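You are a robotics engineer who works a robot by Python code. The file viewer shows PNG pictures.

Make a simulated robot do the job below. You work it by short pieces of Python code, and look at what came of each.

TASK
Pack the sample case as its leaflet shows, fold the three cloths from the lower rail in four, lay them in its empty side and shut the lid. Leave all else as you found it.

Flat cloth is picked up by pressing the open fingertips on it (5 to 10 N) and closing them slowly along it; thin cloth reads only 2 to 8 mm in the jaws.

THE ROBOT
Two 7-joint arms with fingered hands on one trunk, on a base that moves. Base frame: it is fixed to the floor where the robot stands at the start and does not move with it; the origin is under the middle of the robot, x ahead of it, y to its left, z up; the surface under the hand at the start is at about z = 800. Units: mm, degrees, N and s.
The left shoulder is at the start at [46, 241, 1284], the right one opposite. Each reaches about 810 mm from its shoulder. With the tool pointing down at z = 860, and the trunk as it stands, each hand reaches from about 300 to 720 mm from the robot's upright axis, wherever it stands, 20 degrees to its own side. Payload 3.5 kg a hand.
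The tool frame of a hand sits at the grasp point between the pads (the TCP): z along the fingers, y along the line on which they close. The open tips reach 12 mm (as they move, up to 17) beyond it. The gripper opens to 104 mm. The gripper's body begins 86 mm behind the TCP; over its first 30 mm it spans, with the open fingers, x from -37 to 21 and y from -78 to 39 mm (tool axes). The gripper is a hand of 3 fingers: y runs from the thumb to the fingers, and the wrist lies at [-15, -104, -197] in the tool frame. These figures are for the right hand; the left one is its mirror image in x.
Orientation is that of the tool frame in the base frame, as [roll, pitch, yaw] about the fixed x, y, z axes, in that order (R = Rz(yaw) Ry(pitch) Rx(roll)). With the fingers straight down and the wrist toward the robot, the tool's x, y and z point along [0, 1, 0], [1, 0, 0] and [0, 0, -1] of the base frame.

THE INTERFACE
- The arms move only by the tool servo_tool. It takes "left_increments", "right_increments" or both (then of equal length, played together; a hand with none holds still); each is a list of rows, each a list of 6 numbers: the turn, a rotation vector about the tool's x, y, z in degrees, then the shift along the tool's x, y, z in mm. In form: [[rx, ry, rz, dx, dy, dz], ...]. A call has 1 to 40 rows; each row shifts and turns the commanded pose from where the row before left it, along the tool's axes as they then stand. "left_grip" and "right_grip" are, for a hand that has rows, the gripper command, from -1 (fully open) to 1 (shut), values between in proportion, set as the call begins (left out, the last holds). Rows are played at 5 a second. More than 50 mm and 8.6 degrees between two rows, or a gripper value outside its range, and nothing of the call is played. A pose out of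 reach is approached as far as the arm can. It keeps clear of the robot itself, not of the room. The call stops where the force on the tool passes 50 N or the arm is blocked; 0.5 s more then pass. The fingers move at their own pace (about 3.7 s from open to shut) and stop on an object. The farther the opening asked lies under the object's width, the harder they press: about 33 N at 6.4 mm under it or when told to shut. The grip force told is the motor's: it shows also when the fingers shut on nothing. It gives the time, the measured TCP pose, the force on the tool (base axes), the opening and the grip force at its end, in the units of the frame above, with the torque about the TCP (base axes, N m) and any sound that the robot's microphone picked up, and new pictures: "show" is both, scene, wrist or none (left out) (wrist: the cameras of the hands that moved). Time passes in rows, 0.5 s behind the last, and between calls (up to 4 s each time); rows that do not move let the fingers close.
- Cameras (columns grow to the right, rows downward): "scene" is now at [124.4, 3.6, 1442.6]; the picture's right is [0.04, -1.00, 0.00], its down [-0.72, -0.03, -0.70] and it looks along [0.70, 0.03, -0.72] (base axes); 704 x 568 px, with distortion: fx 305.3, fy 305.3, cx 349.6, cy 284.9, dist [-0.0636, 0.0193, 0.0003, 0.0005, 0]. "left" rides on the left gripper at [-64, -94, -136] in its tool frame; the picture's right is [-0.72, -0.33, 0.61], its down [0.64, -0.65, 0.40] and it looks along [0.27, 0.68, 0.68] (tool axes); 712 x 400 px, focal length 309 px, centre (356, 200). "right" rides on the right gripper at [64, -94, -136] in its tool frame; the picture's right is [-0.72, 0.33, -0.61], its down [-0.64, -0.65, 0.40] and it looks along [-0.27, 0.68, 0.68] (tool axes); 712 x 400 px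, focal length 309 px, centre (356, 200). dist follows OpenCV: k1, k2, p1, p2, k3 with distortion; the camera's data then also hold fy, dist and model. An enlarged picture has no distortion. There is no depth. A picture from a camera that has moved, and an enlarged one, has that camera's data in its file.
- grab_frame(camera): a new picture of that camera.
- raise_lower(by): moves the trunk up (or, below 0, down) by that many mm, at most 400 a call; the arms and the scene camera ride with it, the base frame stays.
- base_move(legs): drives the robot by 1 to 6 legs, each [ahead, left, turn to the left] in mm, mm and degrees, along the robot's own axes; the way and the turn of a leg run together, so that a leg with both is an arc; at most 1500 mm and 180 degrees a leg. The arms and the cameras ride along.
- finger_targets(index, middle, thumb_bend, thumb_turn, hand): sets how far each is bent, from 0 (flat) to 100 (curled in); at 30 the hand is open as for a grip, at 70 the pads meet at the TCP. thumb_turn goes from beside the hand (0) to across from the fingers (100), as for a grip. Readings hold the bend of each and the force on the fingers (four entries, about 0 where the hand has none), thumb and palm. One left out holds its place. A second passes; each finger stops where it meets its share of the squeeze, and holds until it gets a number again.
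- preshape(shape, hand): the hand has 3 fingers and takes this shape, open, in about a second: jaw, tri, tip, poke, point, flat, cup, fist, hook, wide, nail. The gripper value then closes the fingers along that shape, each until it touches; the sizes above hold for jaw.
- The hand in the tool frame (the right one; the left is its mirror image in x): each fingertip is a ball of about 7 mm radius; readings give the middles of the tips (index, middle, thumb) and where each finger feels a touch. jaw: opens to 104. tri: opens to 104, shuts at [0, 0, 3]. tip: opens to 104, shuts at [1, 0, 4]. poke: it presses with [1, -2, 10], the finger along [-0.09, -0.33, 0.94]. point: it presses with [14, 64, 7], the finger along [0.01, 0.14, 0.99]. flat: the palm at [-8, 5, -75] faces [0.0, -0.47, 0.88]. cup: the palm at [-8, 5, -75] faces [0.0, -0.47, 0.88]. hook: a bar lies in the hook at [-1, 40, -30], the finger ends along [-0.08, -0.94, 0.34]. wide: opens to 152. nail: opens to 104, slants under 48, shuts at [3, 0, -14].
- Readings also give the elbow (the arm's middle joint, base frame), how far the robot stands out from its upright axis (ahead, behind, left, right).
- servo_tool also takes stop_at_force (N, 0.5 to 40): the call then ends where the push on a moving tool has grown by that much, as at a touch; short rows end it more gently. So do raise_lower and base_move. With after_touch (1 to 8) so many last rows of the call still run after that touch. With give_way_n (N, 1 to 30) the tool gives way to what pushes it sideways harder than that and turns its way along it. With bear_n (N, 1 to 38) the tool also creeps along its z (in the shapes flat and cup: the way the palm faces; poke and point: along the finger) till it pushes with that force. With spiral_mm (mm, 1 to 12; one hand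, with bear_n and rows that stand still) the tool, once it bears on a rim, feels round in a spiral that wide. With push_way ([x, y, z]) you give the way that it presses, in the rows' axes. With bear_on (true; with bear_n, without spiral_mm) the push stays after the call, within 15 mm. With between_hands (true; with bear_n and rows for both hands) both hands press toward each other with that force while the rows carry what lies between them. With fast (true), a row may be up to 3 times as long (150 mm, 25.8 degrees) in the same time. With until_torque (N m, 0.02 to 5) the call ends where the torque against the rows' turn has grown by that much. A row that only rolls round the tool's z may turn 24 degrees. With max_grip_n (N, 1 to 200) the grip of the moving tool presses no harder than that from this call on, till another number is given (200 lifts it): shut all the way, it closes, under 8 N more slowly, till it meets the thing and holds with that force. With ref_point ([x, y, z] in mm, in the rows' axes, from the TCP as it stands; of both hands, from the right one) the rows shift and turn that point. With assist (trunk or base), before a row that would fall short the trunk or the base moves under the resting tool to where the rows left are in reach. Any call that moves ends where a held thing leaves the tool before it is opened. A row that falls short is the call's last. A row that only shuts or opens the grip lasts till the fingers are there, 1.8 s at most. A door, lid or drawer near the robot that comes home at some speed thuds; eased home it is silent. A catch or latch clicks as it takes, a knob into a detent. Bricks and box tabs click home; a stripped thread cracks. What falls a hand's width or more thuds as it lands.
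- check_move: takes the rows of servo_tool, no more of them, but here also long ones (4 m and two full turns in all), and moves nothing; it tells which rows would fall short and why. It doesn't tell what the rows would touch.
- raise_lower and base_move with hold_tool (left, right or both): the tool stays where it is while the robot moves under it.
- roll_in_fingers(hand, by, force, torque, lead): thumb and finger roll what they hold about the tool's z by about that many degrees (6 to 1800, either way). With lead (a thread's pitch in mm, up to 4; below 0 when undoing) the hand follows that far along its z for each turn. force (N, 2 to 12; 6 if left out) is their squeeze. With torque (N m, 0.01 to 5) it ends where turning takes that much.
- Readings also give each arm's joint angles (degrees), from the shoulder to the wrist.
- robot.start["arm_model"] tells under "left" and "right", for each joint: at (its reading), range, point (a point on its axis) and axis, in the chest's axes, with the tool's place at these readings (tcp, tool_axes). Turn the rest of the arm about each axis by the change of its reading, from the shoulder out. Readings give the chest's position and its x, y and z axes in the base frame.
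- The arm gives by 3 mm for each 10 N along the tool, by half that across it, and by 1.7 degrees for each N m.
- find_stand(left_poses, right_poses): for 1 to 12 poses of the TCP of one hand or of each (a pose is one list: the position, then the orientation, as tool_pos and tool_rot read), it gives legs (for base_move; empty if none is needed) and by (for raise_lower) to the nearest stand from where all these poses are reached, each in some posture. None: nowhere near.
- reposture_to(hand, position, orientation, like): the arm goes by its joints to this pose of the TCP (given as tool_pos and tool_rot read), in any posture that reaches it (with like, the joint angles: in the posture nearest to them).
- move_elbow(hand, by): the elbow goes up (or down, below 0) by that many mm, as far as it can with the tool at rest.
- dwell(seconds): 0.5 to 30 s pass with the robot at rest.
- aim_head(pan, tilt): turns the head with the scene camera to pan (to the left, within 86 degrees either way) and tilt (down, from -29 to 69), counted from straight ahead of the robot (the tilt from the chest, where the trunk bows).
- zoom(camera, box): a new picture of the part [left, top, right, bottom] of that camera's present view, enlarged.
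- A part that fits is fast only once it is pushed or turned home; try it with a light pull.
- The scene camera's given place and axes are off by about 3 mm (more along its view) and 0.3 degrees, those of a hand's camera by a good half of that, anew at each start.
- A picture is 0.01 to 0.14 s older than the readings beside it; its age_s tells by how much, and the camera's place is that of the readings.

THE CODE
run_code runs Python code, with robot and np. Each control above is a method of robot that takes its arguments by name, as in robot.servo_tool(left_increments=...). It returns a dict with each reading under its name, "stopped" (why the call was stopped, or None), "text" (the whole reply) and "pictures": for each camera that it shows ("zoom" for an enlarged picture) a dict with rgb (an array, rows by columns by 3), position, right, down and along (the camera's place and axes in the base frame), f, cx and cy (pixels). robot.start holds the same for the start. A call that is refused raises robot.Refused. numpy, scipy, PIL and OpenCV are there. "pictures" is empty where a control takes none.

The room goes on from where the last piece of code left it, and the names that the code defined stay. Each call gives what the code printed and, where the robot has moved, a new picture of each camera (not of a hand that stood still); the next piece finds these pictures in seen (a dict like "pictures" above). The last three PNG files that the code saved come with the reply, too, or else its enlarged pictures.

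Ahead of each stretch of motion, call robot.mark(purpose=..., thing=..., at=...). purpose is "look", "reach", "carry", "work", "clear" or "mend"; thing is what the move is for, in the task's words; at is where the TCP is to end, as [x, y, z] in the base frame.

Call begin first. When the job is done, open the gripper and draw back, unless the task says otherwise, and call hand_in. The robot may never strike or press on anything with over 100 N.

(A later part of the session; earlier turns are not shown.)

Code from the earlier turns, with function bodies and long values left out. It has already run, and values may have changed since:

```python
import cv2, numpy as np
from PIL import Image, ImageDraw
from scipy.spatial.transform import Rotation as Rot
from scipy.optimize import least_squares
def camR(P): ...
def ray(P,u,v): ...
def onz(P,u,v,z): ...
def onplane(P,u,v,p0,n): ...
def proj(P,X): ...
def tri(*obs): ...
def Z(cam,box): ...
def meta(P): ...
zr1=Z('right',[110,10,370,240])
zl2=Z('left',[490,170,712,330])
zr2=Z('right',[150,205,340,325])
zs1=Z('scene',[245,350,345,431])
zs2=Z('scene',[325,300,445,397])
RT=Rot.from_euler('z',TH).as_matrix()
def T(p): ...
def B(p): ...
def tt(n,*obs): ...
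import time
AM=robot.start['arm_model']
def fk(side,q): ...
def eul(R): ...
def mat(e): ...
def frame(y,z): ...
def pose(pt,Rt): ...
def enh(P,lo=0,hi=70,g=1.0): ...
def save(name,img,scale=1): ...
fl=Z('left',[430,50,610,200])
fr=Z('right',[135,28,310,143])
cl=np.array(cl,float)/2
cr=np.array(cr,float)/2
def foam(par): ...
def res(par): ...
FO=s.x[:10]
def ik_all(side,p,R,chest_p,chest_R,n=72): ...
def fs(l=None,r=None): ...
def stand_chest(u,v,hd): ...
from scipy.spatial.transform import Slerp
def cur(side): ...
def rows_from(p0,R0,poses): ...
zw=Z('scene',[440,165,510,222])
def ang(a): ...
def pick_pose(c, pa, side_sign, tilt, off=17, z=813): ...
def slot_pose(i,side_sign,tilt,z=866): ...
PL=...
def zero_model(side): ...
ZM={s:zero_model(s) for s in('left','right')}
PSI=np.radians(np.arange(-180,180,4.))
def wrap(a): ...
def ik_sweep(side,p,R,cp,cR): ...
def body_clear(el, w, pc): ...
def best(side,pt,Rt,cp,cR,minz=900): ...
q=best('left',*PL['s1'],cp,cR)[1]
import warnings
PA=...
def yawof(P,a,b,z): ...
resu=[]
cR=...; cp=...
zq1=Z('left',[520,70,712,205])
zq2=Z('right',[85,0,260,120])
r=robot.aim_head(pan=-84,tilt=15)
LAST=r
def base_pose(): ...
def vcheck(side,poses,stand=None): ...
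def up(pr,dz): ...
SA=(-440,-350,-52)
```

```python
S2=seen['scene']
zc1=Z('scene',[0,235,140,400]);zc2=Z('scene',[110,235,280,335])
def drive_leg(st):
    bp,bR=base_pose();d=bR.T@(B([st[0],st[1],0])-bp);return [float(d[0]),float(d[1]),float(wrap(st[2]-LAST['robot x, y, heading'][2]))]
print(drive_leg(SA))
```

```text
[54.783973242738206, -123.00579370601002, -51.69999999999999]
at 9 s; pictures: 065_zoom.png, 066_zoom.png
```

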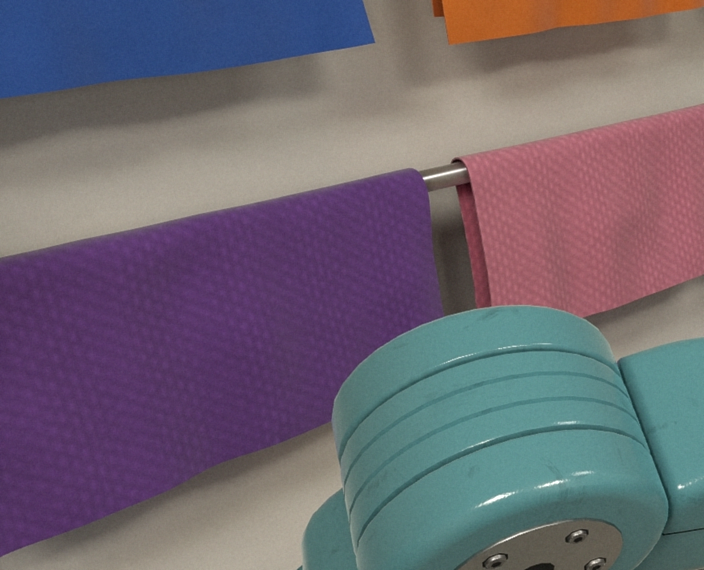

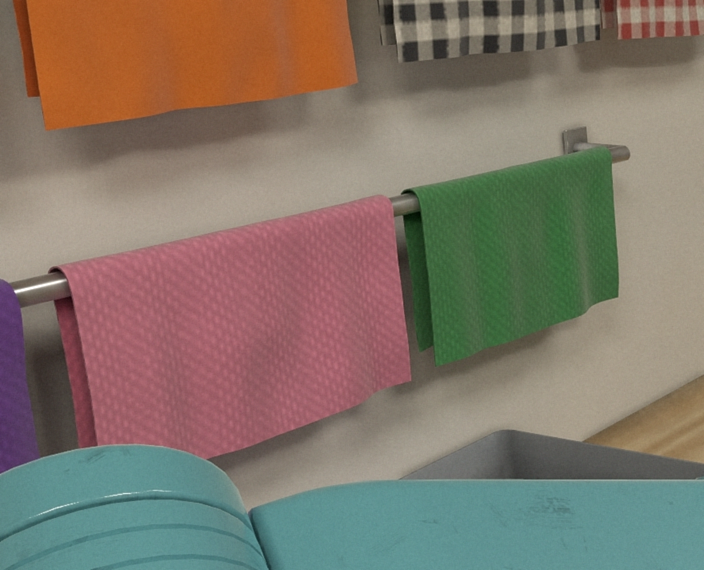

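```python
def arc_leg(st):
    dx,dy,h=drive_leg(st);t=np.radians(h)
    if abs(t)<1e-3: return [dx,dy,h]
    V=np.array([[np.sin(t),-(1-np.cos(t))],[1-np.cos(t),np.sin(t)]])/t
    a=np.linalg.solve(V,[dx,dy]);return [float(a[0]),float(a[1]),h]
def status(r=None,sides=('left','right')):
    r=r or LAST
    print('t',r['clock'],'stopped',r['stopped'],'base',T(r['robot x, y, heading'][:2]+[0])[:2],r['robot x, y, heading'][2], r.get('sound',''))
    for s in sides:
        print(s,'T',T(r[s+'_tool_pos']),'F',np.array(r[s+'_contact_force'])@RT,'gap',r[s+'_finger_gap'],'grip',r[s+'_grasp_force'],'ff',r[s+'_finger forces'],'\n    q',r[s+'_joint angles'],'el',T(r[s+'_elbow']),'tips',r[s+'_fingertips'])
robot.mark(purpose="reach",thing="red power bank",at=[float(x) for x in B([65,-608,953])])
LAST=robot.base_move(legs=[arc_leg(SA)]);status()
LAST=robot.aim_head(pan=28,tilt=32)
print(LAST['text'][-400:])
```

```text
t 11.4 stopped None base [-437.16 -347.26] -51.5 
left T [  69.8  -603.78  952.  ] F [ 0.   0.  -0.1] gap 103.7 grip 0.0 ff [0.1, 0.1, 0.0, 0.0, 0.1, 0.1] 
    q [72.8, 16.7, -43.1, 109.7, 30.1, -113.3, 51.1] el [  39.28 -317.9   972.  ] tips [[-5.7, 58.1, 3.5], [10.9, 59.2, 3.7], [0.2, -59.1, 1.6]]
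right T [-254.84 -857.95  954.7 ] F [0.1  0.03 0.4 ] gap 103.7 grip 0.0 ff [0.0, 0.0, 0.0, 0.1, 0.0, 0.0] 
    q [60.0, 73.9, -30.1, 138.1, -114.8, 89.4, -126.1] el [-597.9 -884.1 1053. ] tips [[5.6, 58.3, 2.8], [-10.3, 58.9, 4.5], [0.6, -59.0, 2.5]]
.5]]
right_joint angles: [60.0, 73.9, -30.1, 138.1, -114.8, 89.5, -126.1]
right_elbow: [-240.0, -597.0, 1053.0]
trunk travel left (down, up): [-200.0, 554.0]
robot x, y, heading: [56.7, -121.8, -51.5]
stands out: [640.0, 240.0, 380.0, 600.0]
chest position: [105.6, -186.2, 1105.6]
chest axes: [[0.6044, -0.7652, -0.2218], [0.7848, 0.6198, 0.0], [0.1375, -0.174, 0.9751]]
head pan, tilt: [28.1, 32.0]
at 14 s; pictures: scene, right, left
```

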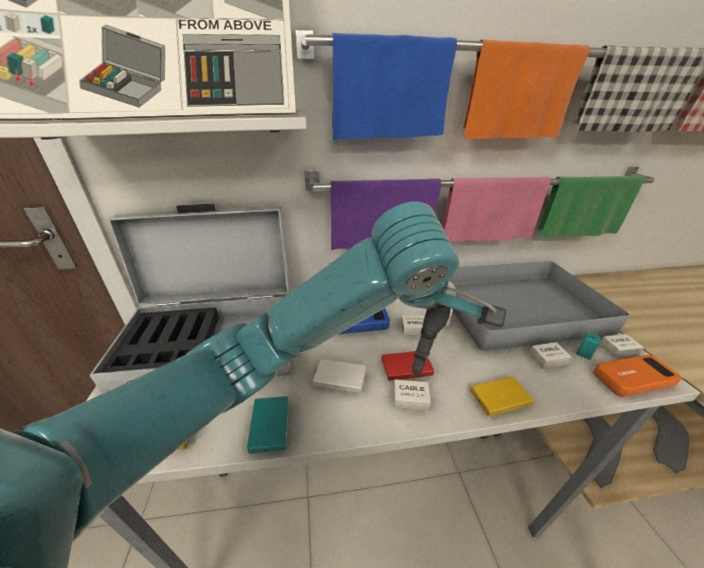

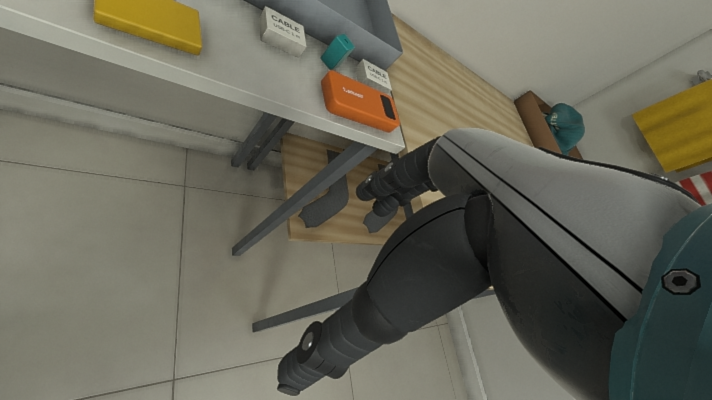

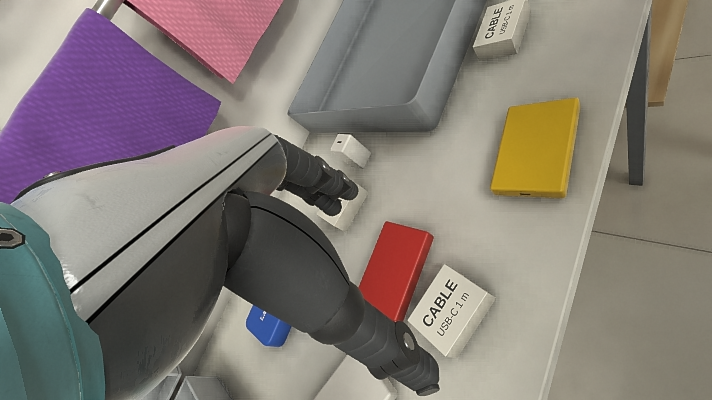

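```python
from scipy.spatial import ConvexHull
_sph=np.array([[np.cos(a)*np.cos(b),np.sin(a)*np.cos(b),np.sin(b)] for a in np.radians(np.arange(0,91,30)) for b in np.radians(np.arange(0,91,30))])
_sg=np.array([[a,b,c] for a in(-1,1) for b in(-1,1) for c in(-1,1)])
def rbox(dim,r=2.0): return np.vstack([s*(np.array(dim)/2-r+_sph*r) for s in _sg])
def hull(P,X):
    q=proj(P,X);h=ConvexHull(q);return q[h.vertices],h.equations
def cmask(P,col):
    a=cv2.GaussianBlur(P['rgb'].astype(np.float32),(0,0),0.7);s=a.sum(2)+20;r,g,b=a[...,0]/s,a[...,1]/s,a[...,2]/s
    if col=='red': return (r-g)>0.17
    if col=='yel': return ((g-b)>0.15)&(r>g)&(r-g<0.22)
    if col=='teal': return ((g-r)>0.08)&(b>r+0.05)&(g>b-0.02)
def contour(P,col,near=None):
    m=cmask(P,col).astype(np.uint8);m=cv2.morphologyEx(m,cv2.MORPH_OPEN,np.ones((3,3),np.uint8))
    cs,_=cv2.findContours(m,cv2.RETR_EXTERNAL,cv2.CHAIN_APPROX_NONE)
    c=max(cs,key=cv2.contourArea) if near is None else max(cs,key=lambda c:cv2.pointPolygonTest(c,(float(near[0]),float(near[1])),True))
    c=c[:,0].astype(float);H,W=m.shape;c=c[(c[:,0]>1)&(c[:,1]>1)&(c[:,0]<W-2)&(c[:,1]<H-2)]
    return c[::3]
def sd(P,X,c):
    _,eq=hull(P,X);return (c@eq[:,:2].T+eq[:,2]).max(1)
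def draw(P,polys=(),pts=(),img=None,scale=1):
    im=Image.fromarray(P['rgb'] if img is None else img);im=im.resize((im.width*scale,im.height*scale),Image.BICUBIC);d=ImageDraw.Draw(im)
    for q in polys: d.line([tuple((x+0.5)*scale-0.5) for x in np.vstack([q,q[:1]])],fill=(0,255,255),width=1)
    for q in pts:
        for x in np.atleast_2d(q): x=(x+0.5)*scale-0.5;d.ellipse([x[0]-1,x[1]-1,x[0]+1,x[1]+1],fill=(255,0,255))
    return im
def flatbox(u,v,yaw,z0,dim,r=2.0): return B(rbox(dim,r)@Rot.from_euler('z',yaw,degrees=True).as_matrix().T+[u,v,z0+dim[2]/2])
def Zat(cam,Xt,half,P=None):
    P=P or robot.grab_frame(camera=cam)['pictures'][cam];X=B(Xt);q=proj(P,X)[0];dep=(X-P['position'])@np.array(P['along']);h=half*P['f']/dep
    H,W=P['rgb'].shape[:2];hw=max(h*W/H,W/12);hh=hw*H/W
    x0=np.clip(q[0]-hw,0,max(W-2*hw,0));y0=np.clip(q[1]-hh,0,max(H-2*hh,0))
    z=Z(cam,[x0,y0,min(x0+2*hw,W),min(y0+2*hh,H)]);z['cam']=cam;return z
def montage(ims,cols=2):
    ims=[Image.fromarray(i) if isinstance(i,np.ndarray) else i for i in ims];w=max(i.width for i in ims);h=max(i.height for i in ims)
    o=Image.new('RGB',(w*cols,h*((len(ims)+cols-1)//cols)))
    for k,i in enumerate(ims): o.paste(i,((k%cols)*w,(k//cols)*h))
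    return o
S3=seen['scene'];L3=seen['left'];R3=seen['right']
yv=[Zat(c,[64,-763,812],65) for c in('left','right','scene')];yc=[contour(P,'yel') for P in yv]
rv=[Zat(c,[164,-611,812],65) for c in('left','scene')];rc=[contour(P,'red') for P in rv]
for k,(P,c) in enumerate(zip(yv,yc)):
    s=least_squares(lambda x:sd(P,flatbox(x[0],x[1],x[2],805,x[3:6]),c),[64,-763,96,90,56,15],loss='cauchy',f_scale=1);print('yel',P['cam'],s.x,np.std(s.fun))
s=least_squares(lambda x:np.concatenate([sd(P,flatbox(x[0],x[1],x[2],x[6],x[3:6]),c) for P,c in zip(yv[:2],yc[:2])]),[64,-763,96,90,56,15,805],loss='cauchy',f_scale=1);print('yel LR',s.x,np.std(s.fun))
ims=[draw(P,[hull(P,flatbox(*s.x[:3],s.x[6],s.x[3:6]))[0]],[c]) for P,c in zip(yv,yc)]
for k,(P,c) in enumerate(zip(rv,rc)):
    s=least_squares(lambda x:sd(P,flatbox(x[0],x[1],x[2],805,[90,56,15]),c),[164,-611,90],loss='cauchy',f_scale=1);print('red',P['cam'],s.x,np.std(s.fun))
    if k==0: ims.append(draw(P,[hull(P,flatbox(*s.x[:3],805,[90,56,15]))[0]],[c]))
save('a.png',montage(ims))
```

```text
yel left [  51.4  -762.39   95.43   92.64   58.02   14.77] 1.3975269959984613
yel right [  47.81 -763.52   95.34   92.39   58.05   14.28] 0.3593195475173019
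yel scene [  58.99 -759.28   95.4    93.32   58.86   15.03] 0.2959031406129815
yel LR [  52.81 -764.77   95.36   94.17   58.95   14.62  800.95] 1.8449974798404278
red left [ 148.87 -614.36   89.76] 3.7615201781688037
red scene [ 158.31 -609.     89.59] 19.026864594226826
at 14 s; pictures: a.png
```

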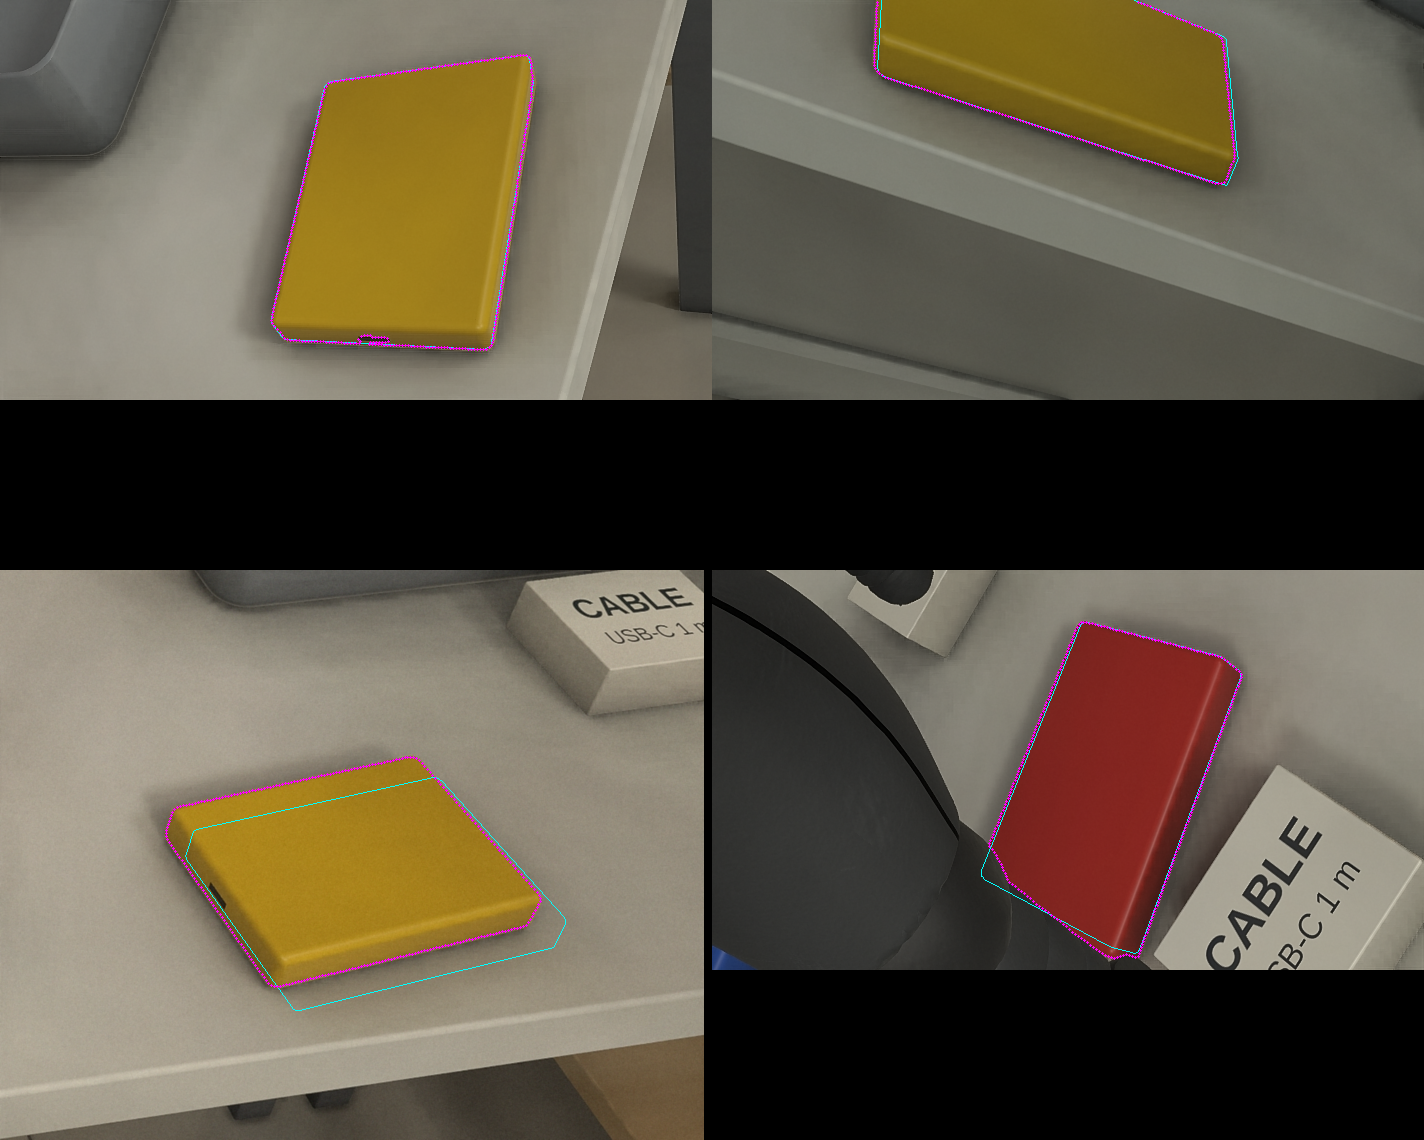

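```python
def tcur(side):
    p,R=cur(side);return T(p),RT.T@R
def path(side,way,v=40,w=7.0,blend=25,start=None,ease=True):
    """way: list of (p,R) or (p,R,v) in table frame -> dense list of poses, corners rounded"""
    p0,R0_=start or tcur(side);P=[np.array(p0,float)];Rs=[R0_];ts=[0.]
    for x in way:
        vv=x[2] if len(x)>2 else v
        d=np.linalg.norm(np.array(x[0],float)-P[-1]);a=np.degrees(Rot.from_matrix(Rs[-1].T@x[1]).magnitude())
        ts.append(ts[-1]+max(d/vv,a/w,1e-3));P.append(np.array(x[0],float));Rs.append(x[1])
    return np.array(ts),np.array(P),Rs
def sample(pa,n=None,smooth=1,ease=True):
    ts,P,Rs=pa;Tt=ts[-1];n0=int(np.ceil(Tt-1e-6))+(1 if ease and Tt>2 else 0);n=max(n or n0,1)
    wgt=np.ones(n)
    if ease and n>3: wgt[0]=wgt[-1]=0.5
    t=np.minimum(np.cumsum(wgt)/wgt.sum()*Tt,Tt)
    p=np.c_[[np.interp(t,ts,P[:,k]) for k in range(3)]].T
    R=Slerp(ts,Rot.from_matrix(Rs))(t).as_matrix()
    if smooth and n>3:
        q=np.vstack([P[:1],p]);st=np.linalg.norm(np.diff(q,axis=0),axis=1)
        for i in range(1,n):
            a=q[i]-q[i-1];b=q[i+1]-q[i];m=min(st[i-1],st[i])
            if m>1e-6: p[i-1]=q[i]+0.2*m*(b/st[i]-a/st[i-1])
    return list(zip(p,R))
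def nrows(pa,ease=True): return len(sample(pa,ease=ease))
def mkrows(side,poses): return rows_from(*cur(side),[(B(p),RT@R) for p,R in poses])
def go(left=None,right=None,lg=None,rg=None,v=40,w=7.0,hold=0,check=True,ease=True,**kw):
    global LAST
    pas={s:path(s,x,v,w) for s,x in(('left',left),('right',right)) if x is not None}
    n=max(nrows(pa,ease) for pa in pas.values())
    rows={s+'_increments':mkrows(s,sample(pa,n,ease=ease))+[[0.]*6]*hold for s,pa in pas.items()}
    n+=hold
    if check and n<=40:
        t=robot.check_move(**rows)['text']
        if not t.startswith('every row'): print('NOT MOVED:',t);return None
    if lg is not None: kw['left_grip']=lg
    if rg is not None: kw['right_grip']=rg
    for i in range(0,n,40):
        LAST=robot.servo_tool(**{k:x[i:i+40] for k,x in rows.items()},**kw)
        if LAST['stopped']: print('STOP',LAST['stopped']);break
    return LAST
def mark(purpose,thing,pt): robot.mark(purpose=purpose,thing=thing,at=[round(float(x),1) for x in B(pt)])
TILT=38
pk=pick_pose((149.5,-612),89.7,1,TILT,off=17,z=813)
mark('reach','red power bank',pk[0])
LAST=robot.preshape(shape='tip',hand='left');status(sides=['left']);print(LAST['left_bend'])
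go(left=[(pk[0]-pk[1][:,2]*35+[0,0,22],pk[1])]);status(sides=['left']);print(pk[0]-pk[1][:,2]*35+[0,0,22],eul(pk[1]),eul(tcur('left')[1]))
```

```text
t 14.6 stopped None base [-437.11 -347.46] -51.5 
left T [  69.68 -604.12  952.  ] F [0. 0. 0.] gap 100.4 grip 0.1 ff [0.0, 0.0, 0.0, 0.0, 0.0, 0.0] 
    q [72.8, 16.7, -43.1, 109.7, 30.1, -113.3, 51.1] el [  39.28 -317.9   972.  ] tips [[0.3, 55.9, 2.9], [9.0, -3.8, -43.6], [0.2, -59.1, 1.6]]
[31.0, 90.0, 30.0, 97.0]
t 17.2 stopped None base [-437.11 -347.46] -51.5 
left T [ 110.64 -612.1   862.4 ] F [-2.3   0.82 -0.6 ] gap 100.3 grip 0.0 ff [0.0, 0.0, 0.0, 0.1, 0.0, 0.0] 
    q [70.7, 32.8, -66.0, 112.4, 24.5, -74.8, 4.2] el [  57.2  -239.39  969.  ] tips [[0.3, 55.9, 2.9], [8.7, -3.0, -46.8], [0.7, -59.9, 2.3]]
[ 110.95 -611.8   862.58] [180.  -38.   -0.3] [180.  -38.3  -0.3]
at 17 s; pictures: scene, left
```

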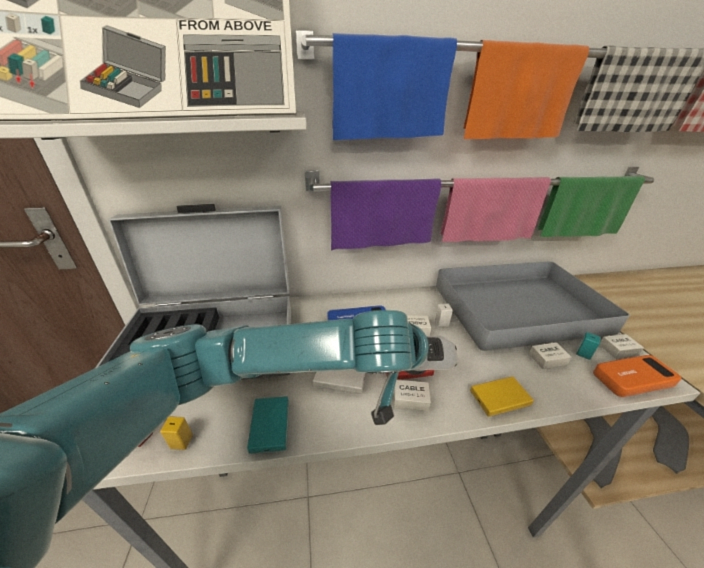

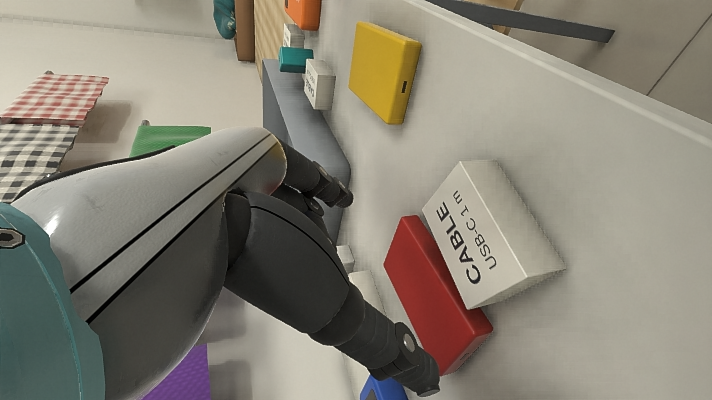

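```python
S4=seen['scene'];L4=seen['left']
y4=Zat('left',[52,-763,812],60);yc4=contour(y4,'yel');r4=Z('left',[330,140,620,400]);r4['cam']='left';rc4=contour(r4,'red')
s=least_squares(lambda x:np.concatenate([sd(P,flatbox(x[0],x[1],x[2],x[6],x[3:6]),c) for P,c in ((yv[0],yc[0]),(y4,yc4))]),[52,-763,96,92,57,15,805],loss='cauchy',f_scale=1);print('yel',s.x,np.median(np.abs(s.fun)))
sy=s.x
s=least_squares(lambda x:np.concatenate([sd(P,flatbox(x[0],x[1],x[2],x[3],sy[3:6]),c) for P,c in ((rv[0],rc[0]),(r4,rc4))]),[149,-612,90,805],loss='cauchy',f_scale=0.7);print('red',s.x,np.median(np.abs(s.fun)))
save('a.png',draw(r4,[hull(r4,flatbox(*s.x[:4],sy[3:6]))[0]],[rc4],scale=2))
tt('box top a',(L3,444,264),(L4,422,208));tt('box top b',(L3,486,293),(L4,462,161));tt('box top c',(L3,447,357),(L4,528,276));tt('box top d',(L3,404,320),(L4,466,309));
```

```text
yel [  53.55 -765.89   95.45   94.53   59.29   15.22  798.76] 0.38286297208819065
red [ 154.57 -613.61   89.76  797.91] 0.6756458566544836
box top a [  92.27 -632.84  822.13] [0.2, 0.2]
box top b [  50.04 -621.22  820.52] [0.0, 0.0]
box top c [  64.1  -561.53  821.91] [1.0, 1.0]
box top d [ 110.29 -572.69  822.18] [0.7, 0.7]
at 17 s; pictures: a.png
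```

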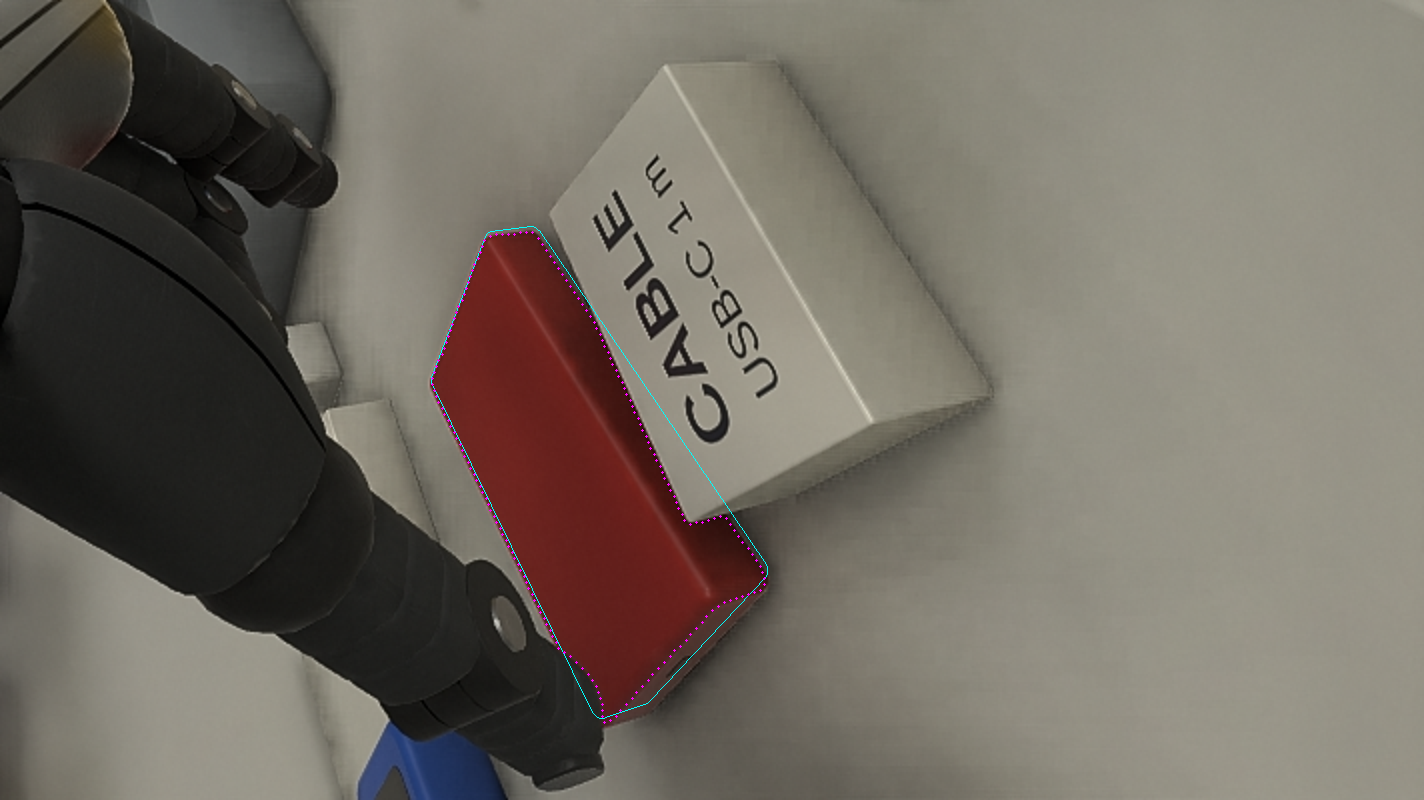

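```python
from scipy.ndimage import map_coordinates
def hull_samples(P,X,step=5):
    q,_=hull(P,X);pts=[];ns=[];c=q.mean(0)
    for a,b in zip(q,np.roll(q,-1,0)):
        L=np.linalg.norm(b-a)
        if L<10: continue
        n=np.array([b[1]-a[1],a[0]-b[0]])/L;n=n if n@(a-c)>0 else -n
        for t in np.arange(4,L-3,step): pts.append(a+(b-a)*t/L);ns.append(n)
    return np.array(pts),np.array(ns)
def find_edges(P,pts,ns,rad,thr=4,nodark=True):
    if '_bl' not in P: P['_bl']=cv2.GaussianBlur(P['rgb'].astype(np.float32),(0,0),0.8)
    im=P['_bl'];H,W=im.shape[:2];s=np.arange(-rad-2,rad+2.01,0.5);out=[];oi=[]
    for k,(p,n) in enumerate(zip(pts,ns)):
        tg=np.array([-n[1],n[0]]);xy=p+s[:,None]*n
        if xy[:,0].min()<2 or xy[:,1].min()<2 or xy[:,0].max()>W-3 or xy[:,1].max()>H-3: continue
        pr=np.mean([np.c_[[map_coordinates(im[...,c],[xy[:,1]+o*tg[1],xy[:,0]+o*tg[0]],order=1) for c in range(3)]].T for o in(-1.5,0,1.5)],0)
        g=np.linalg.norm(pr[2:]-pr[:-2],axis=1);ss=s[1:-1];gw=g*np.exp(-0.5*(ss/(rad*0.9))**2);i=int(np.argmax(gw))
        if g[i]<thr or i<2 or i>len(g)-3: continue
        wv=np.maximum(g[i-2:i+3]-0.5*g[i],0);out.append(p+n*(ss[i-2:i+3]@wv/wv.sum()));oi.append(k)
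    return np.array(out).reshape(-1,2),oi
def edgefit(views,model,x0,rads=(10,6,3),prior=None,excl=None):
    x=np.array(x0,float)
    for rad in rads:
        E=[]
        for k,P in enumerate(views):
            e,_=find_edges(P,*hull_samples(P,model(x)),rad)
            if excl and excl[k] is not None: e=e[~excl[k](e)]
            E.append(e)
        f=lambda y:np.concatenate([sd(P,model(y),e) for P,e in zip(views,E)]+([prior(y)] if prior else []))
        s=least_squares(f,x,loss='cauchy',f_scale=0.7,diff_step=None,x_scale=1.0);x=s.x
    return x,E,float(np.median(np.abs(s.fun)))
x,E,m=edgefit([yv[0],y4],lambda x:flatbox(x[0],x[1],x[2],x[6],x[3:6]),sy);print('yel',x,m);sy=x
for z0 in (799,801):
  for P in (yv[0],y4,yv[1],yv[2]):
    x0=least_squares(lambda x:sd(P,flatbox(x[0],x[1],x[2],z0,x[3:6]),contour(P,'yel')),sy[:6],loss='cauchy').x
    print(z0,P['cam'],edgefit([P],lambda x:flatbox(x[0],x[1],x[2],z0,x[3:6]),x0,rads=(4,3))[::2])
x,E,m=edgefit([rv[0],r4],lambda x:flatbox(x[0],x[1],x[2],x[3],sy[3:6]),[154.5,-612,89.7,799],rads=(6,4,3));print('red',x,m)
save('a.png',draw(r4,[hull(r4,flatbox(*x[:4],sy[3:6]))[0]],[E[1]],scale=2))
```

```text
yel [  53.21 -765.63   95.39   94.97   60.02   15.47  798.82] 0.16774960346521084
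799 left (array([  52.91, -765.27,   95.35,   94.31,   59.63,   16.23]), 0.06961323426655497)
799 left (array([  55.18, -765.53,   95.49,   95.72,   57.79,   15.07]), 0.09461141952120045)
799 right (array([  54.98, -763.63,   95.32,   94.85,   59.31,   14.97]), 0.04591105927113048)
799 scene (array([  62.53, -763.01,   95.42,   94.53,   59.81,   15.98]), 0.06791261241687607)
801 left (array([  52.24, -764.13,   95.35,   93.67,   59.22,   16.12]), 0.06863250397937293)
801 left (array([  53.97, -761.72,   95.49,   94.26,   56.91,   14.86]), 0.08634529509690125)
801 right (array([  52.58, -763.55,   95.33,   94.21,   58.9 ,   14.88]), 0.04475548804112961)
801 scene (array([  61.2 , -761.62,   95.42,   94.14,   59.56,   15.92]), 0.06899611693452812)
red [ 154.72 -613.5    89.79  797.85] 1.1446218020790724
at 17 s; pictures: a.png
```

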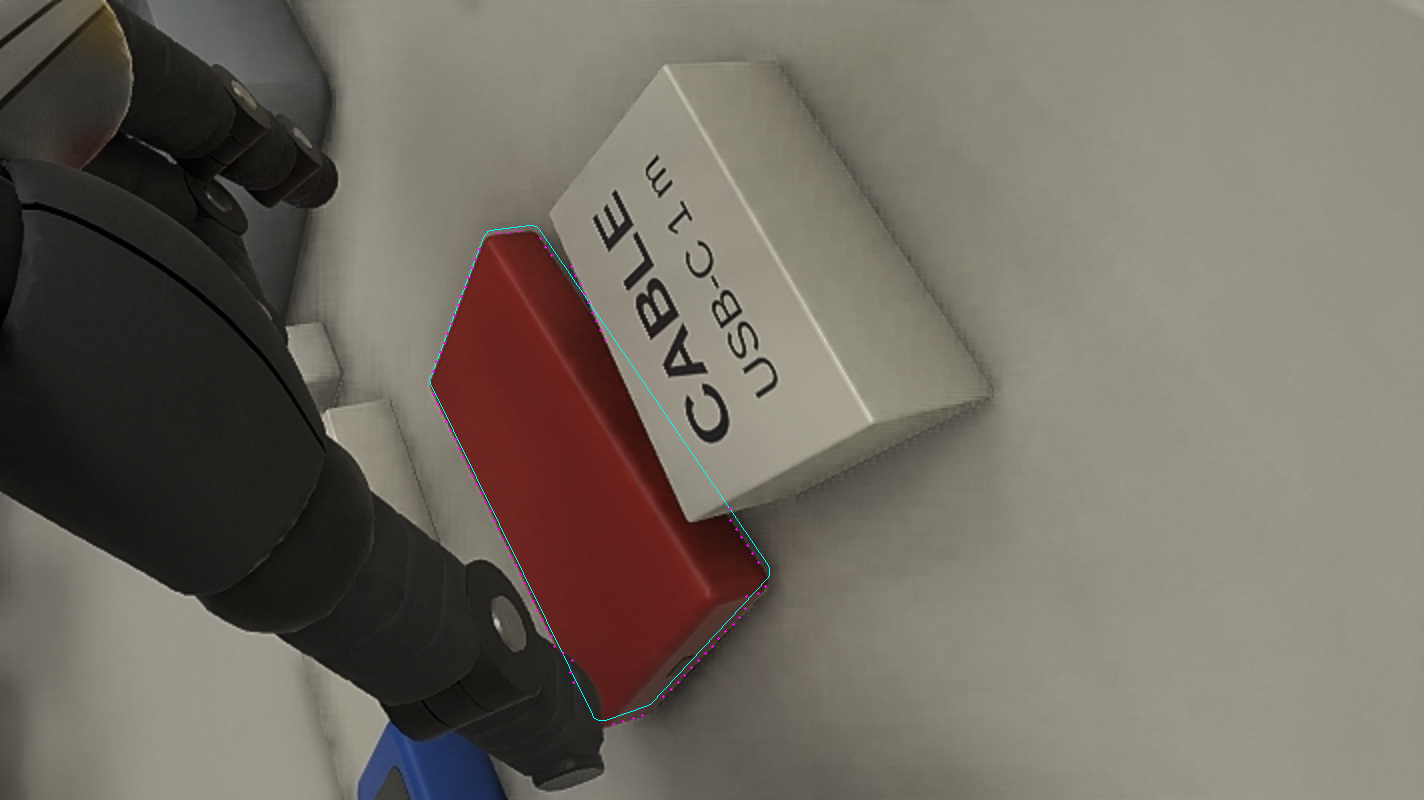

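```python
for P,c in ((zl2,'left'),(zq1,'left'),(fl,'left'),(zr1,'right'),(zq2,'right'),(fr,'right'),(zr2,'right'),(zs1,'scene'),(zs2,'scene'),(zw,'scene')): P['cam']=c
def corr(P,m,e=None):
    if e is not None: m=m+e
    C=camR(P);U,_,Vt=np.linalg.svd(C);C=U@Vt
    C2=Rot.from_rotvec(np.radians(m[3:])).as_matrix()@C
    Q=dict(P);Q['position']=np.array(P['position'])+C.T@m[:3];Q['right'],Q['down'],Q['along']=C2;return Q
st=Zat('scene',[62,-342,812],65);sy4=Zat('scene',[46,-203,825],50)
OBJ={'yel':[53,-765,95.4],'red':[154,-613,89.8],'teal':[65,-342,179],'rch':[61,-132,-118.5],'ych':[46,-203,-101]}
BD=[94,59,15.3];CD=[27,24.7,49]
def omodel(n,x,z0,bd=None,cd=None): return flatbox(x[0],x[1],x[2],z0,(cd if cd is not None else CD) if n.endswith('ch') else (bd if bd is not None else BD))
COL={'yel':'yel','red':'red','teal':'teal','rch':'red','ych':'yel'}
EO=[]
for n,P in [('yel',yv[0]),('yel',y4),('yel',yv[1]),('yel',yv[2]),('yel',zs2),('red',rv[0]),('red',r4),('red',zs2),('teal',zr2),('teal',zs1),('teal',st),('rch',zl2),('rch',zq1),('rch',zr1),('rch',zq2),('ych',zl2),('ych',zq1),('ych',zr1),('ych',zq2),('ych',sy4)]:
    c=contour(P,COL[n],near=proj(P,omodel(n,OBJ[n],800).mean(0))[0]);d0=CD if n.endswith('ch') else BD
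    pr=lambda y:(y[3:6]-d0)*0.7
    x=least_squares(lambda y:np.r_[sd(P,flatbox(y[0],y[1],y[2],800,y[3:6]),c),pr(y)*3],OBJ[n]+list(d0),loss='cauchy',f_scale=2).x
    x,E,m=edgefit([P],lambda y:flatbox(y[0],y[1],y[2],800,y[3:6]),x,rads=(8,4,2.5),prior=pr)
    e=E[0];e=e[np.abs(sd(P,flatbox(x[0],x[1],x[2],800,x[3:6]),e))<0.8]
    print(n,P['cam'],x,round(m,2),len(e));EO.append((n,P,e))
```

```text
yel left [  52.6  -764.73   95.35   94.08   59.46   16.07] 0.06 181
yel left [  53.34 -763.6    95.39   94.69   59.63   15.08] 0.1 146
yel right [  53.7  -763.59   95.32   94.5    58.96   15.04] 0.04 121
yel scene [  61.83 -762.26   95.41   94.32   59.63   16.03] 0.07 175
yel scene [  65.54 -765.65   95.57   94.63   59.58   15.79] 0.04 99
red left [ 152.72 -613.89   89.83   93.14   58.48   15.95] 0.06 140
red left [ 153.56 -613.76   89.82   90.28   59.06   14.96] 0.07 72
red scene [ 167.27 -613.27   89.81   94.99   59.92   15.7 ] 0.05 95
teal right [  58.05 -343.19  178.33   94.03   59.84   15.43] 0.04 138
teal scene [  71.4  -341.15  178.36   94.96   59.47   16.18] 0.05 153
teal scene [  68.81 -337.55  178.43   95.05   58.38   15.83] 0.1 187
rch left [  61.62 -132.78 -118.96   27.09   24.9    56.02] 0.14 43
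rch left [  62.97 -131.58 -118.63   25.8    26.02   50.98] 0.1 69
rch right [  62.3  -130.78 -120.43   27.     26.37   49.23] 0.27 29
rch right [  59.02 -139.56 -118.94    9.03   27.01   49.  ] 0.29 60
ych left [  47.34 -203.49 -100.15   27.52   27.49   49.18] 0.05 63
ych left [  47.5  -202.47  -99.98   27.     27.1    49.83] 0.19 80
ych right [  46.42 -200.93  -99.86   27.15   27.62   49.52] 0.05 32
ych right [  47.73 -201.71  -99.96   27.37   27.17   49.43] 0.19 104
ych scene [  56.55 -194.44  -99.71   27.48   27.42   50.43] 0.14 106
at 17 s; pictures: 088_zoom.png, 090_zoom.png
```

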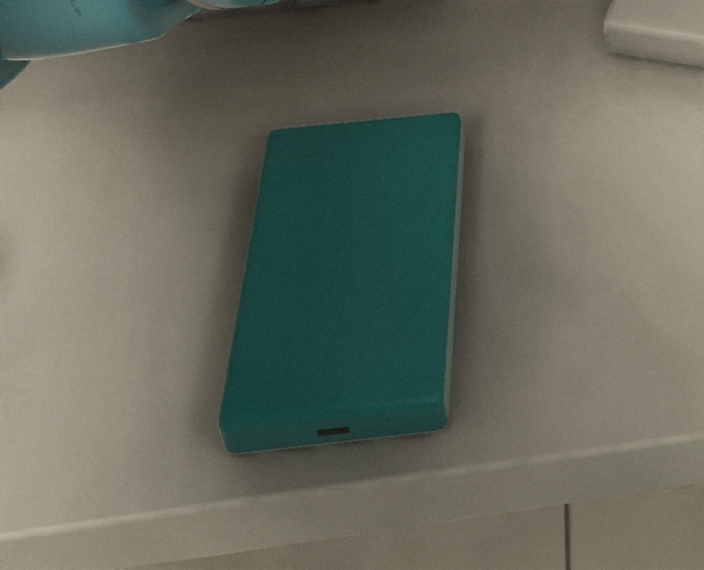

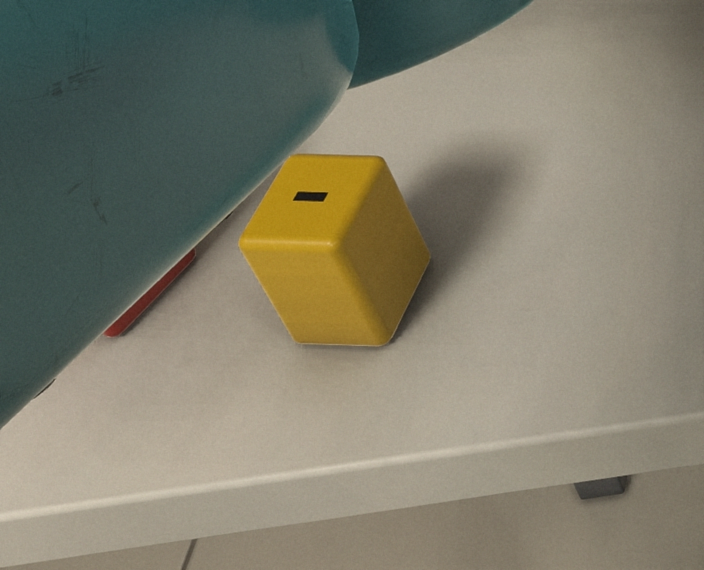

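```python
EO2=[(n,P,e[::2]) for k,(n,P,e) in enumerate(EO) if not(n=='rch')]
PO=[('rport',zl2,(412,147.5)),('rport',zq1,(283,234.5)),('rport',zr1,(129.5,179)),('yport',zl2,(628,110)),('yport',zr1,(171.5,262)),('yport',zq2,(315,205)),('yport',sy4,(310,196))]
def vkey(P): return (P['cam'],)+tuple(np.round(np.array(P['position'])/3).astype(int))
VK=sorted({vkey(P) for _,P,_ in EO2+PO}|{vkey(fl),vkey(fr)});print(len(VK),VK)
CI={'left':0,'right':1,'scene':2};ON=['yel','red','teal','ych']
def unpack(x):
    d={};i=0
    for k,n in(('m',18),('e',6*len(VK)),('z0',1),('bd',3),('cd',2),('o',12),('fo',10),('rp',2)): d[k]=x[i:i+n];i+=n
    return d
def ba(x):
    d=unpack(x);cv=lambda P:corr(P,d['m'].reshape(3,6)[CI[P['cam']]],d['e'].reshape(-1,6)[VK.index(vkey(P))]);r=[]
    cd=[d['cd'][0],d['cd'][0],d['cd'][1]];o=d['o'].reshape(4,3);z0=d['z0'][0]
    for n,P,e in EO2: r.append(sd(cv(P),omodel(n,o[ON.index(n)],z0,d['bd'],cd),e)/1.5)
    for n,P,p in PO: r.append((proj(cv(P),B([*(d['rp'] if n=='rport' else o[3,:2]),z0+cd[2]]))[0]-p)/0.8)
    X=foam(d['fo']).reshape(-1,3)
    r+=[(proj(cv(fl),X)-cl.reshape(-1,2)+0.25).ravel()/1.0,(proj(cv(fr),X)-cr.reshape(-1,2)+0.25).ravel()/1.0]
    r.append((d['m'].reshape(3,6)/np.array([[1.5]*3+[.17]*3,[1.5]*3+[.17]*3,[3,3,5,.3,.3,.3]])).ravel())
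    r.append((d['e'].reshape(-1,6)/np.array([.5]*3+[.07]*3)).ravel())
    return np.concatenate(r)
x0=np.r_[np.zeros(18+6*len(VK)),800,94,59,15.3,27.3,49.5,53,-764,95.4,153,-613,89.8,60,-342,178.4,47,-202,-100,FO,62,-132]
t0=time.time();s=least_squares(ba,x0,loss='soft_l1',max_nfev=15,x_scale='jac');d=unpack(s.x);print(time.time()-t0,s.cost)
for k,v_ in d.items(): print(k,v_.reshape(-1,6) if k in'me' else v_)
print(T(d['fo'][:3]))
```

```text
10 [('left', np.int64(123), np.int64(-156), np.int64(363)), ('left', np.int64(137), np.int64(-132), np.int64(310)), ('left', np.int64(155), np.int64(10), np.int64(363)), ('left', np.int64(155), np.int64(10), np.int64(423)), ('right', np.int64(30), np.int64(-183), np.int64(364)), ('right', np.int64(118), np.int64(-79), np.int64(364)), ('right', np.int64(118), np.int64(-79), np.int64(424)), ('scene', np.int64(35), np.int64(-21), np.int64(486)), ('scene', np.int64(69), np.int64(-83), np.int64(426)), ('scene', np.int64(69), np.int64(-83), np.int64(427))]
4.490723133087158 115.40026318164838
m [[-0.43 -1.27  0.16  0.2   0.2  -0.08]
 [ 0.71  0.94  0.4  -0.25 -0.03 -0.07]
 [ 3.72  1.99 -0.99  0.49 -0.17  0.14]]
e [[ 0.34 -0.09  0.1  -0.   -0.   -0.04]
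 [-0.07  0.17 -0.28  0.05 -0.01 -0.01]
 [-0.22 -0.13 -0.13  0.    0.    0.01]
 [-0.1  -0.08  0.17 -0.01  0.03  0.03]
 [-0.11  0.23  0.24  0.01 -0.01  0.03]
 [ 0.02 -0.2  -0.75 -0.02  0.05 -0.01]
 [ 0.18  0.08  0.04  0.02 -0.05 -0.02]
 [ 0.01  0.05  0.19 -0.14  0.03 -0.01]
 [-0.13  0.14  0.13 -0.12  0.05 -0.02]
 [ 0.25 -0.22 -1.61 -0.12 -0.03 -0.08]]
z0 [800.79]
bd [94.13 59.12 15.46]
cd [27.28 49.87]
o [  53.79 -764.22   95.42  154.12 -613.1    89.81   59.96 -343.24  178.36   48.17 -201.04  -99.92]
fo [854.5  -28.34 836.27 -15.3   40.96  95.03  18.8   93.14  29.23  30.85]
rp [  63.68 -130.97]
[307.75 -46.79 836.27]
at 17 s; pictures: none, as the robot has not moved
```

```python
MOUNT={c:d['m'].reshape(3,6)[i].copy() for c,i in CI.items()}
def C(P,cam=None):
    Q=corr(P,MOUNT[cam or P['cam']]);Q['cam']=cam or P['cam'];return Q
ZT=800.8;BD=[94.1,59.1,15.5];CD=[27.3,27.3,49.8];FO=d['fo'].copy()
def tipmid(side):
    t=np.array(LAST[side+'_fingertips']);return (t[0]+t[2])/2 if LAST[side+'_shape']!='jaw' else ((t[0]+t[1])/2+t[2])/2
mark('reach','red power bank',pk[0])
LAST=robot.finger_targets(hand='left',index=28,thumb_bend=28);status(sides=['left']);print(LAST['left_shape'])
g,Rg=pick_pose((154.1,-613.1),89.8,1,TILT,off=17,z=ZT+8.3)
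t=np.array(LAST['left_fingertips']);tm=(t[0]+t[2])/2;tm[1]=-0.8;pg=g-Rg@tm;print(tm,pg)
go(left=[(pg-Rg[:,2]*22+[0,0,4],Rg,25),(pg,Rg,8)],stop_at_force=5);status(sides=['left'])
```

```text
t 18.1 stopped None base [-437.11 -347.46] -51.5 
left T [ 110.66 -612.2   862.8 ] F [-2.52  0.87 -0.7 ] gap 106.4 grip 0.0 ff [0.0, 0.0, 0.1, 0.0, 0.1, 0.0] 
    q [70.7, 32.8, -65.9, 112.4, 24.5, -74.8, 4.3] el [  57.2  -239.39  969.  ] tips [[-6.0, 59.8, 2.6], [8.7, -3.0, -46.8], [-0.1, -60.8, 0.7]]
fingers
[-3.05 -0.8   1.65] [ 138.48 -613.85  812.28]
t 20.9 stopped None base [-437.11 -347.46] -51.5 
left T [ 138.23 -613.67  811.9 ] F [-2.83  0.88 -0.4 ] gap 106.4 grip 0.2 ff [0.2, 0.1, 0.0, 0.0, 0.0, 0.0] 
    q [66.5, 33.3, -67.0, 104.1, 21.7, -64.6, 2.4] el [  48.51 -230.37  952.9 ] tips [[-6.0, 59.8, 2.6], [8.7, -3.0, -46.8], [-0.1, -60.8, 0.7]]
at 21 s; pictures: scene, left
```

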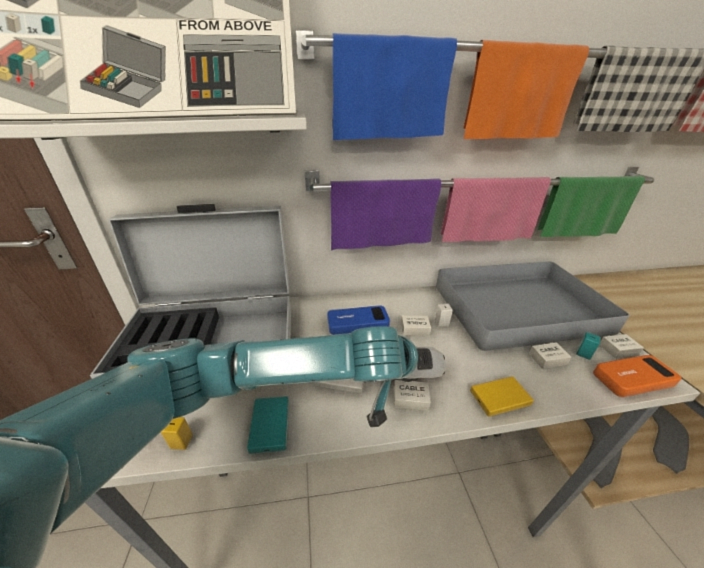

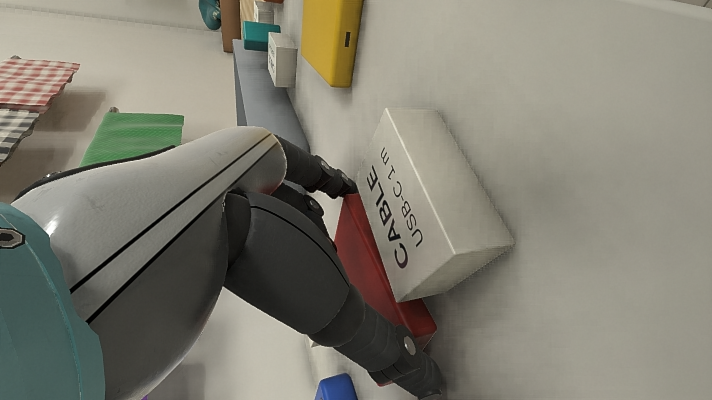

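```python
LAST=robot.preshape(shape='tip',hand='left')
t=np.array(LAST['left_fingertips']);print(t)
g[2]=808.2;tm=(t[0]+t[2])/2;tm[1]=-1.2;pg=g-Rg@tm;print(pg)
go(left=[(pg,Rg)],hold=1)
LAST=robot.servo_tool(left_increments=[[0.]*6]*3,left_grip=1,max_grip_n=25);status(sides=['left']);print(LAST['text'][:900])
```

```text
[[  0.   58.7   2. ]
 [  8.7  -3.  -46.8]
 [  0.  -59.6   2.6]]
[ 135.68 -614.24  810.01]
t 23.9 stopped None base [-437.11 -347.46] -51.5 
left T [ 136.28 -614.11  810.3 ] F [-2.27  0.73  0.7 ] gap 91.6 grip 24.7 ff [27.2, 0.0, 0.0, 0.0, 26.8, 0.1] 
    q [66.2, 33.0, -67.3, 104.3, 20.7, -64.9, 2.7] el [  47.71 -231.62  951.  ] tips [[0.5, 51.3, 3.7], [8.3, -2.9, -55.9], [0.0, -55.1, 3.0]]
clock: 23.9
left_tool_pos: [539.4, -530.3, 810.3]
left_tool_rot: [-179.9, -38.2, -15.6]
left_contact_force: [-2.0, 1.3, 0.7]
left_mean force: [-1.99, 1.1, 0.53]
left_torque: [-0.08, -0.28, 0.12]
left_finger_gap: 91.6
left_grasp_force: 24.7
left_shape: tip
left_bend: [36.0, 99.0, 34.0, 98.0]
left_finger forces: [27.2, 0.0, 0.0, 0.0, 26.8, 0.1]
left_fingertips: [[0.5, 51.3, 3.7], [8.3, -2.9, -55.9], [0.0, -55.1, 3.0]]
left_touch: [[-2.5, 47.3, -5.9], -, [-1.7, -48.3, -5.1]]
left_joint angles: [66.2, 33.0, -67.3, 104.3, 20.7, -64.9, 2.7]
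left_elbow: [554.9, -138.0, 951.0]
right_tool_pos: [97.5, -662.5, 954.7]
right_tool_rot: [-179.8, 0.0, 38.3]
right_contact_force: [0.0, -0.5, -0.2]
right_mean force: [0.05, -0.04, 0.04]
right_torque: [0.07, -0.01, 0.01]
right_finger_gap: 103.7
right_grasp_force: 0.0
right_shape: jaw
right_bend: [30.0, 30.0, 30.0, 97.0]
right_finger forces: [0.1, 0.1, 0.0, 0
at 24 s; pictures: scene, left
```

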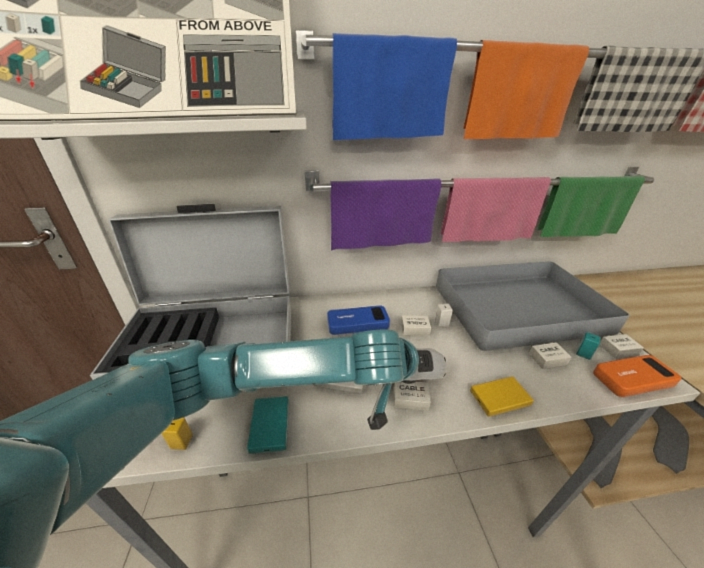

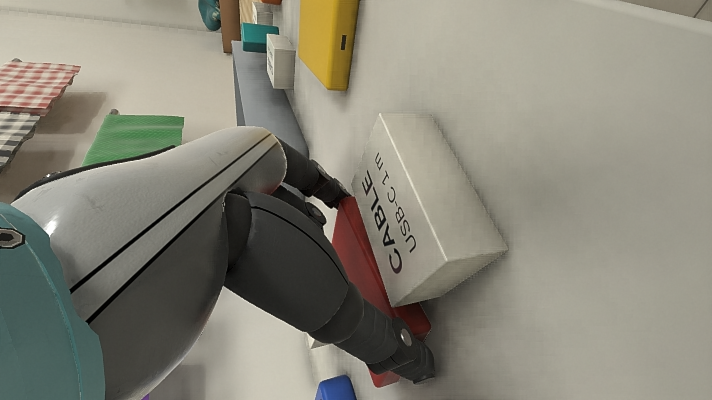

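```python
Pg,Rgr=tcur('left');GR={'p':Pg.copy(),'R':Rgr.copy()}
mark('carry','red power bank',slot_pose(0,1,52)[0])
go(left=[(Pg+[0,0,15],Rg,10),(Pg+[0,5,75],Rg,30)]);status(sides=['left']);print(LAST['left_touch'],LAST['left_torque'])
```

```text
t 25.3 stopped None base [-437.11 -347.46] -51.5 
left T [ 135.59 -609.32  885.3 ] F [-2.51  0.45 -2.7 ] gap 91.6 grip 25.1 ff [26.9, 0.0, 0.0, 0.1, 25.9, 0.0] 
    q [74.2, 34.5, -64.3, 110.0, 29.8, -73.4, 1.1] el [  65.35 -235.09  986.  ] tips [[0.5, 51.3, 3.7], [9.0, -2.0, -58.1], [-1.3, -55.0, 3.2]]
[[-1.7, 46.8, -4.9], None, [-2.5, -48.1, -5.3]] [-0.23, -0.33, 0.14]
at 25 s; pictures: scene, left
```

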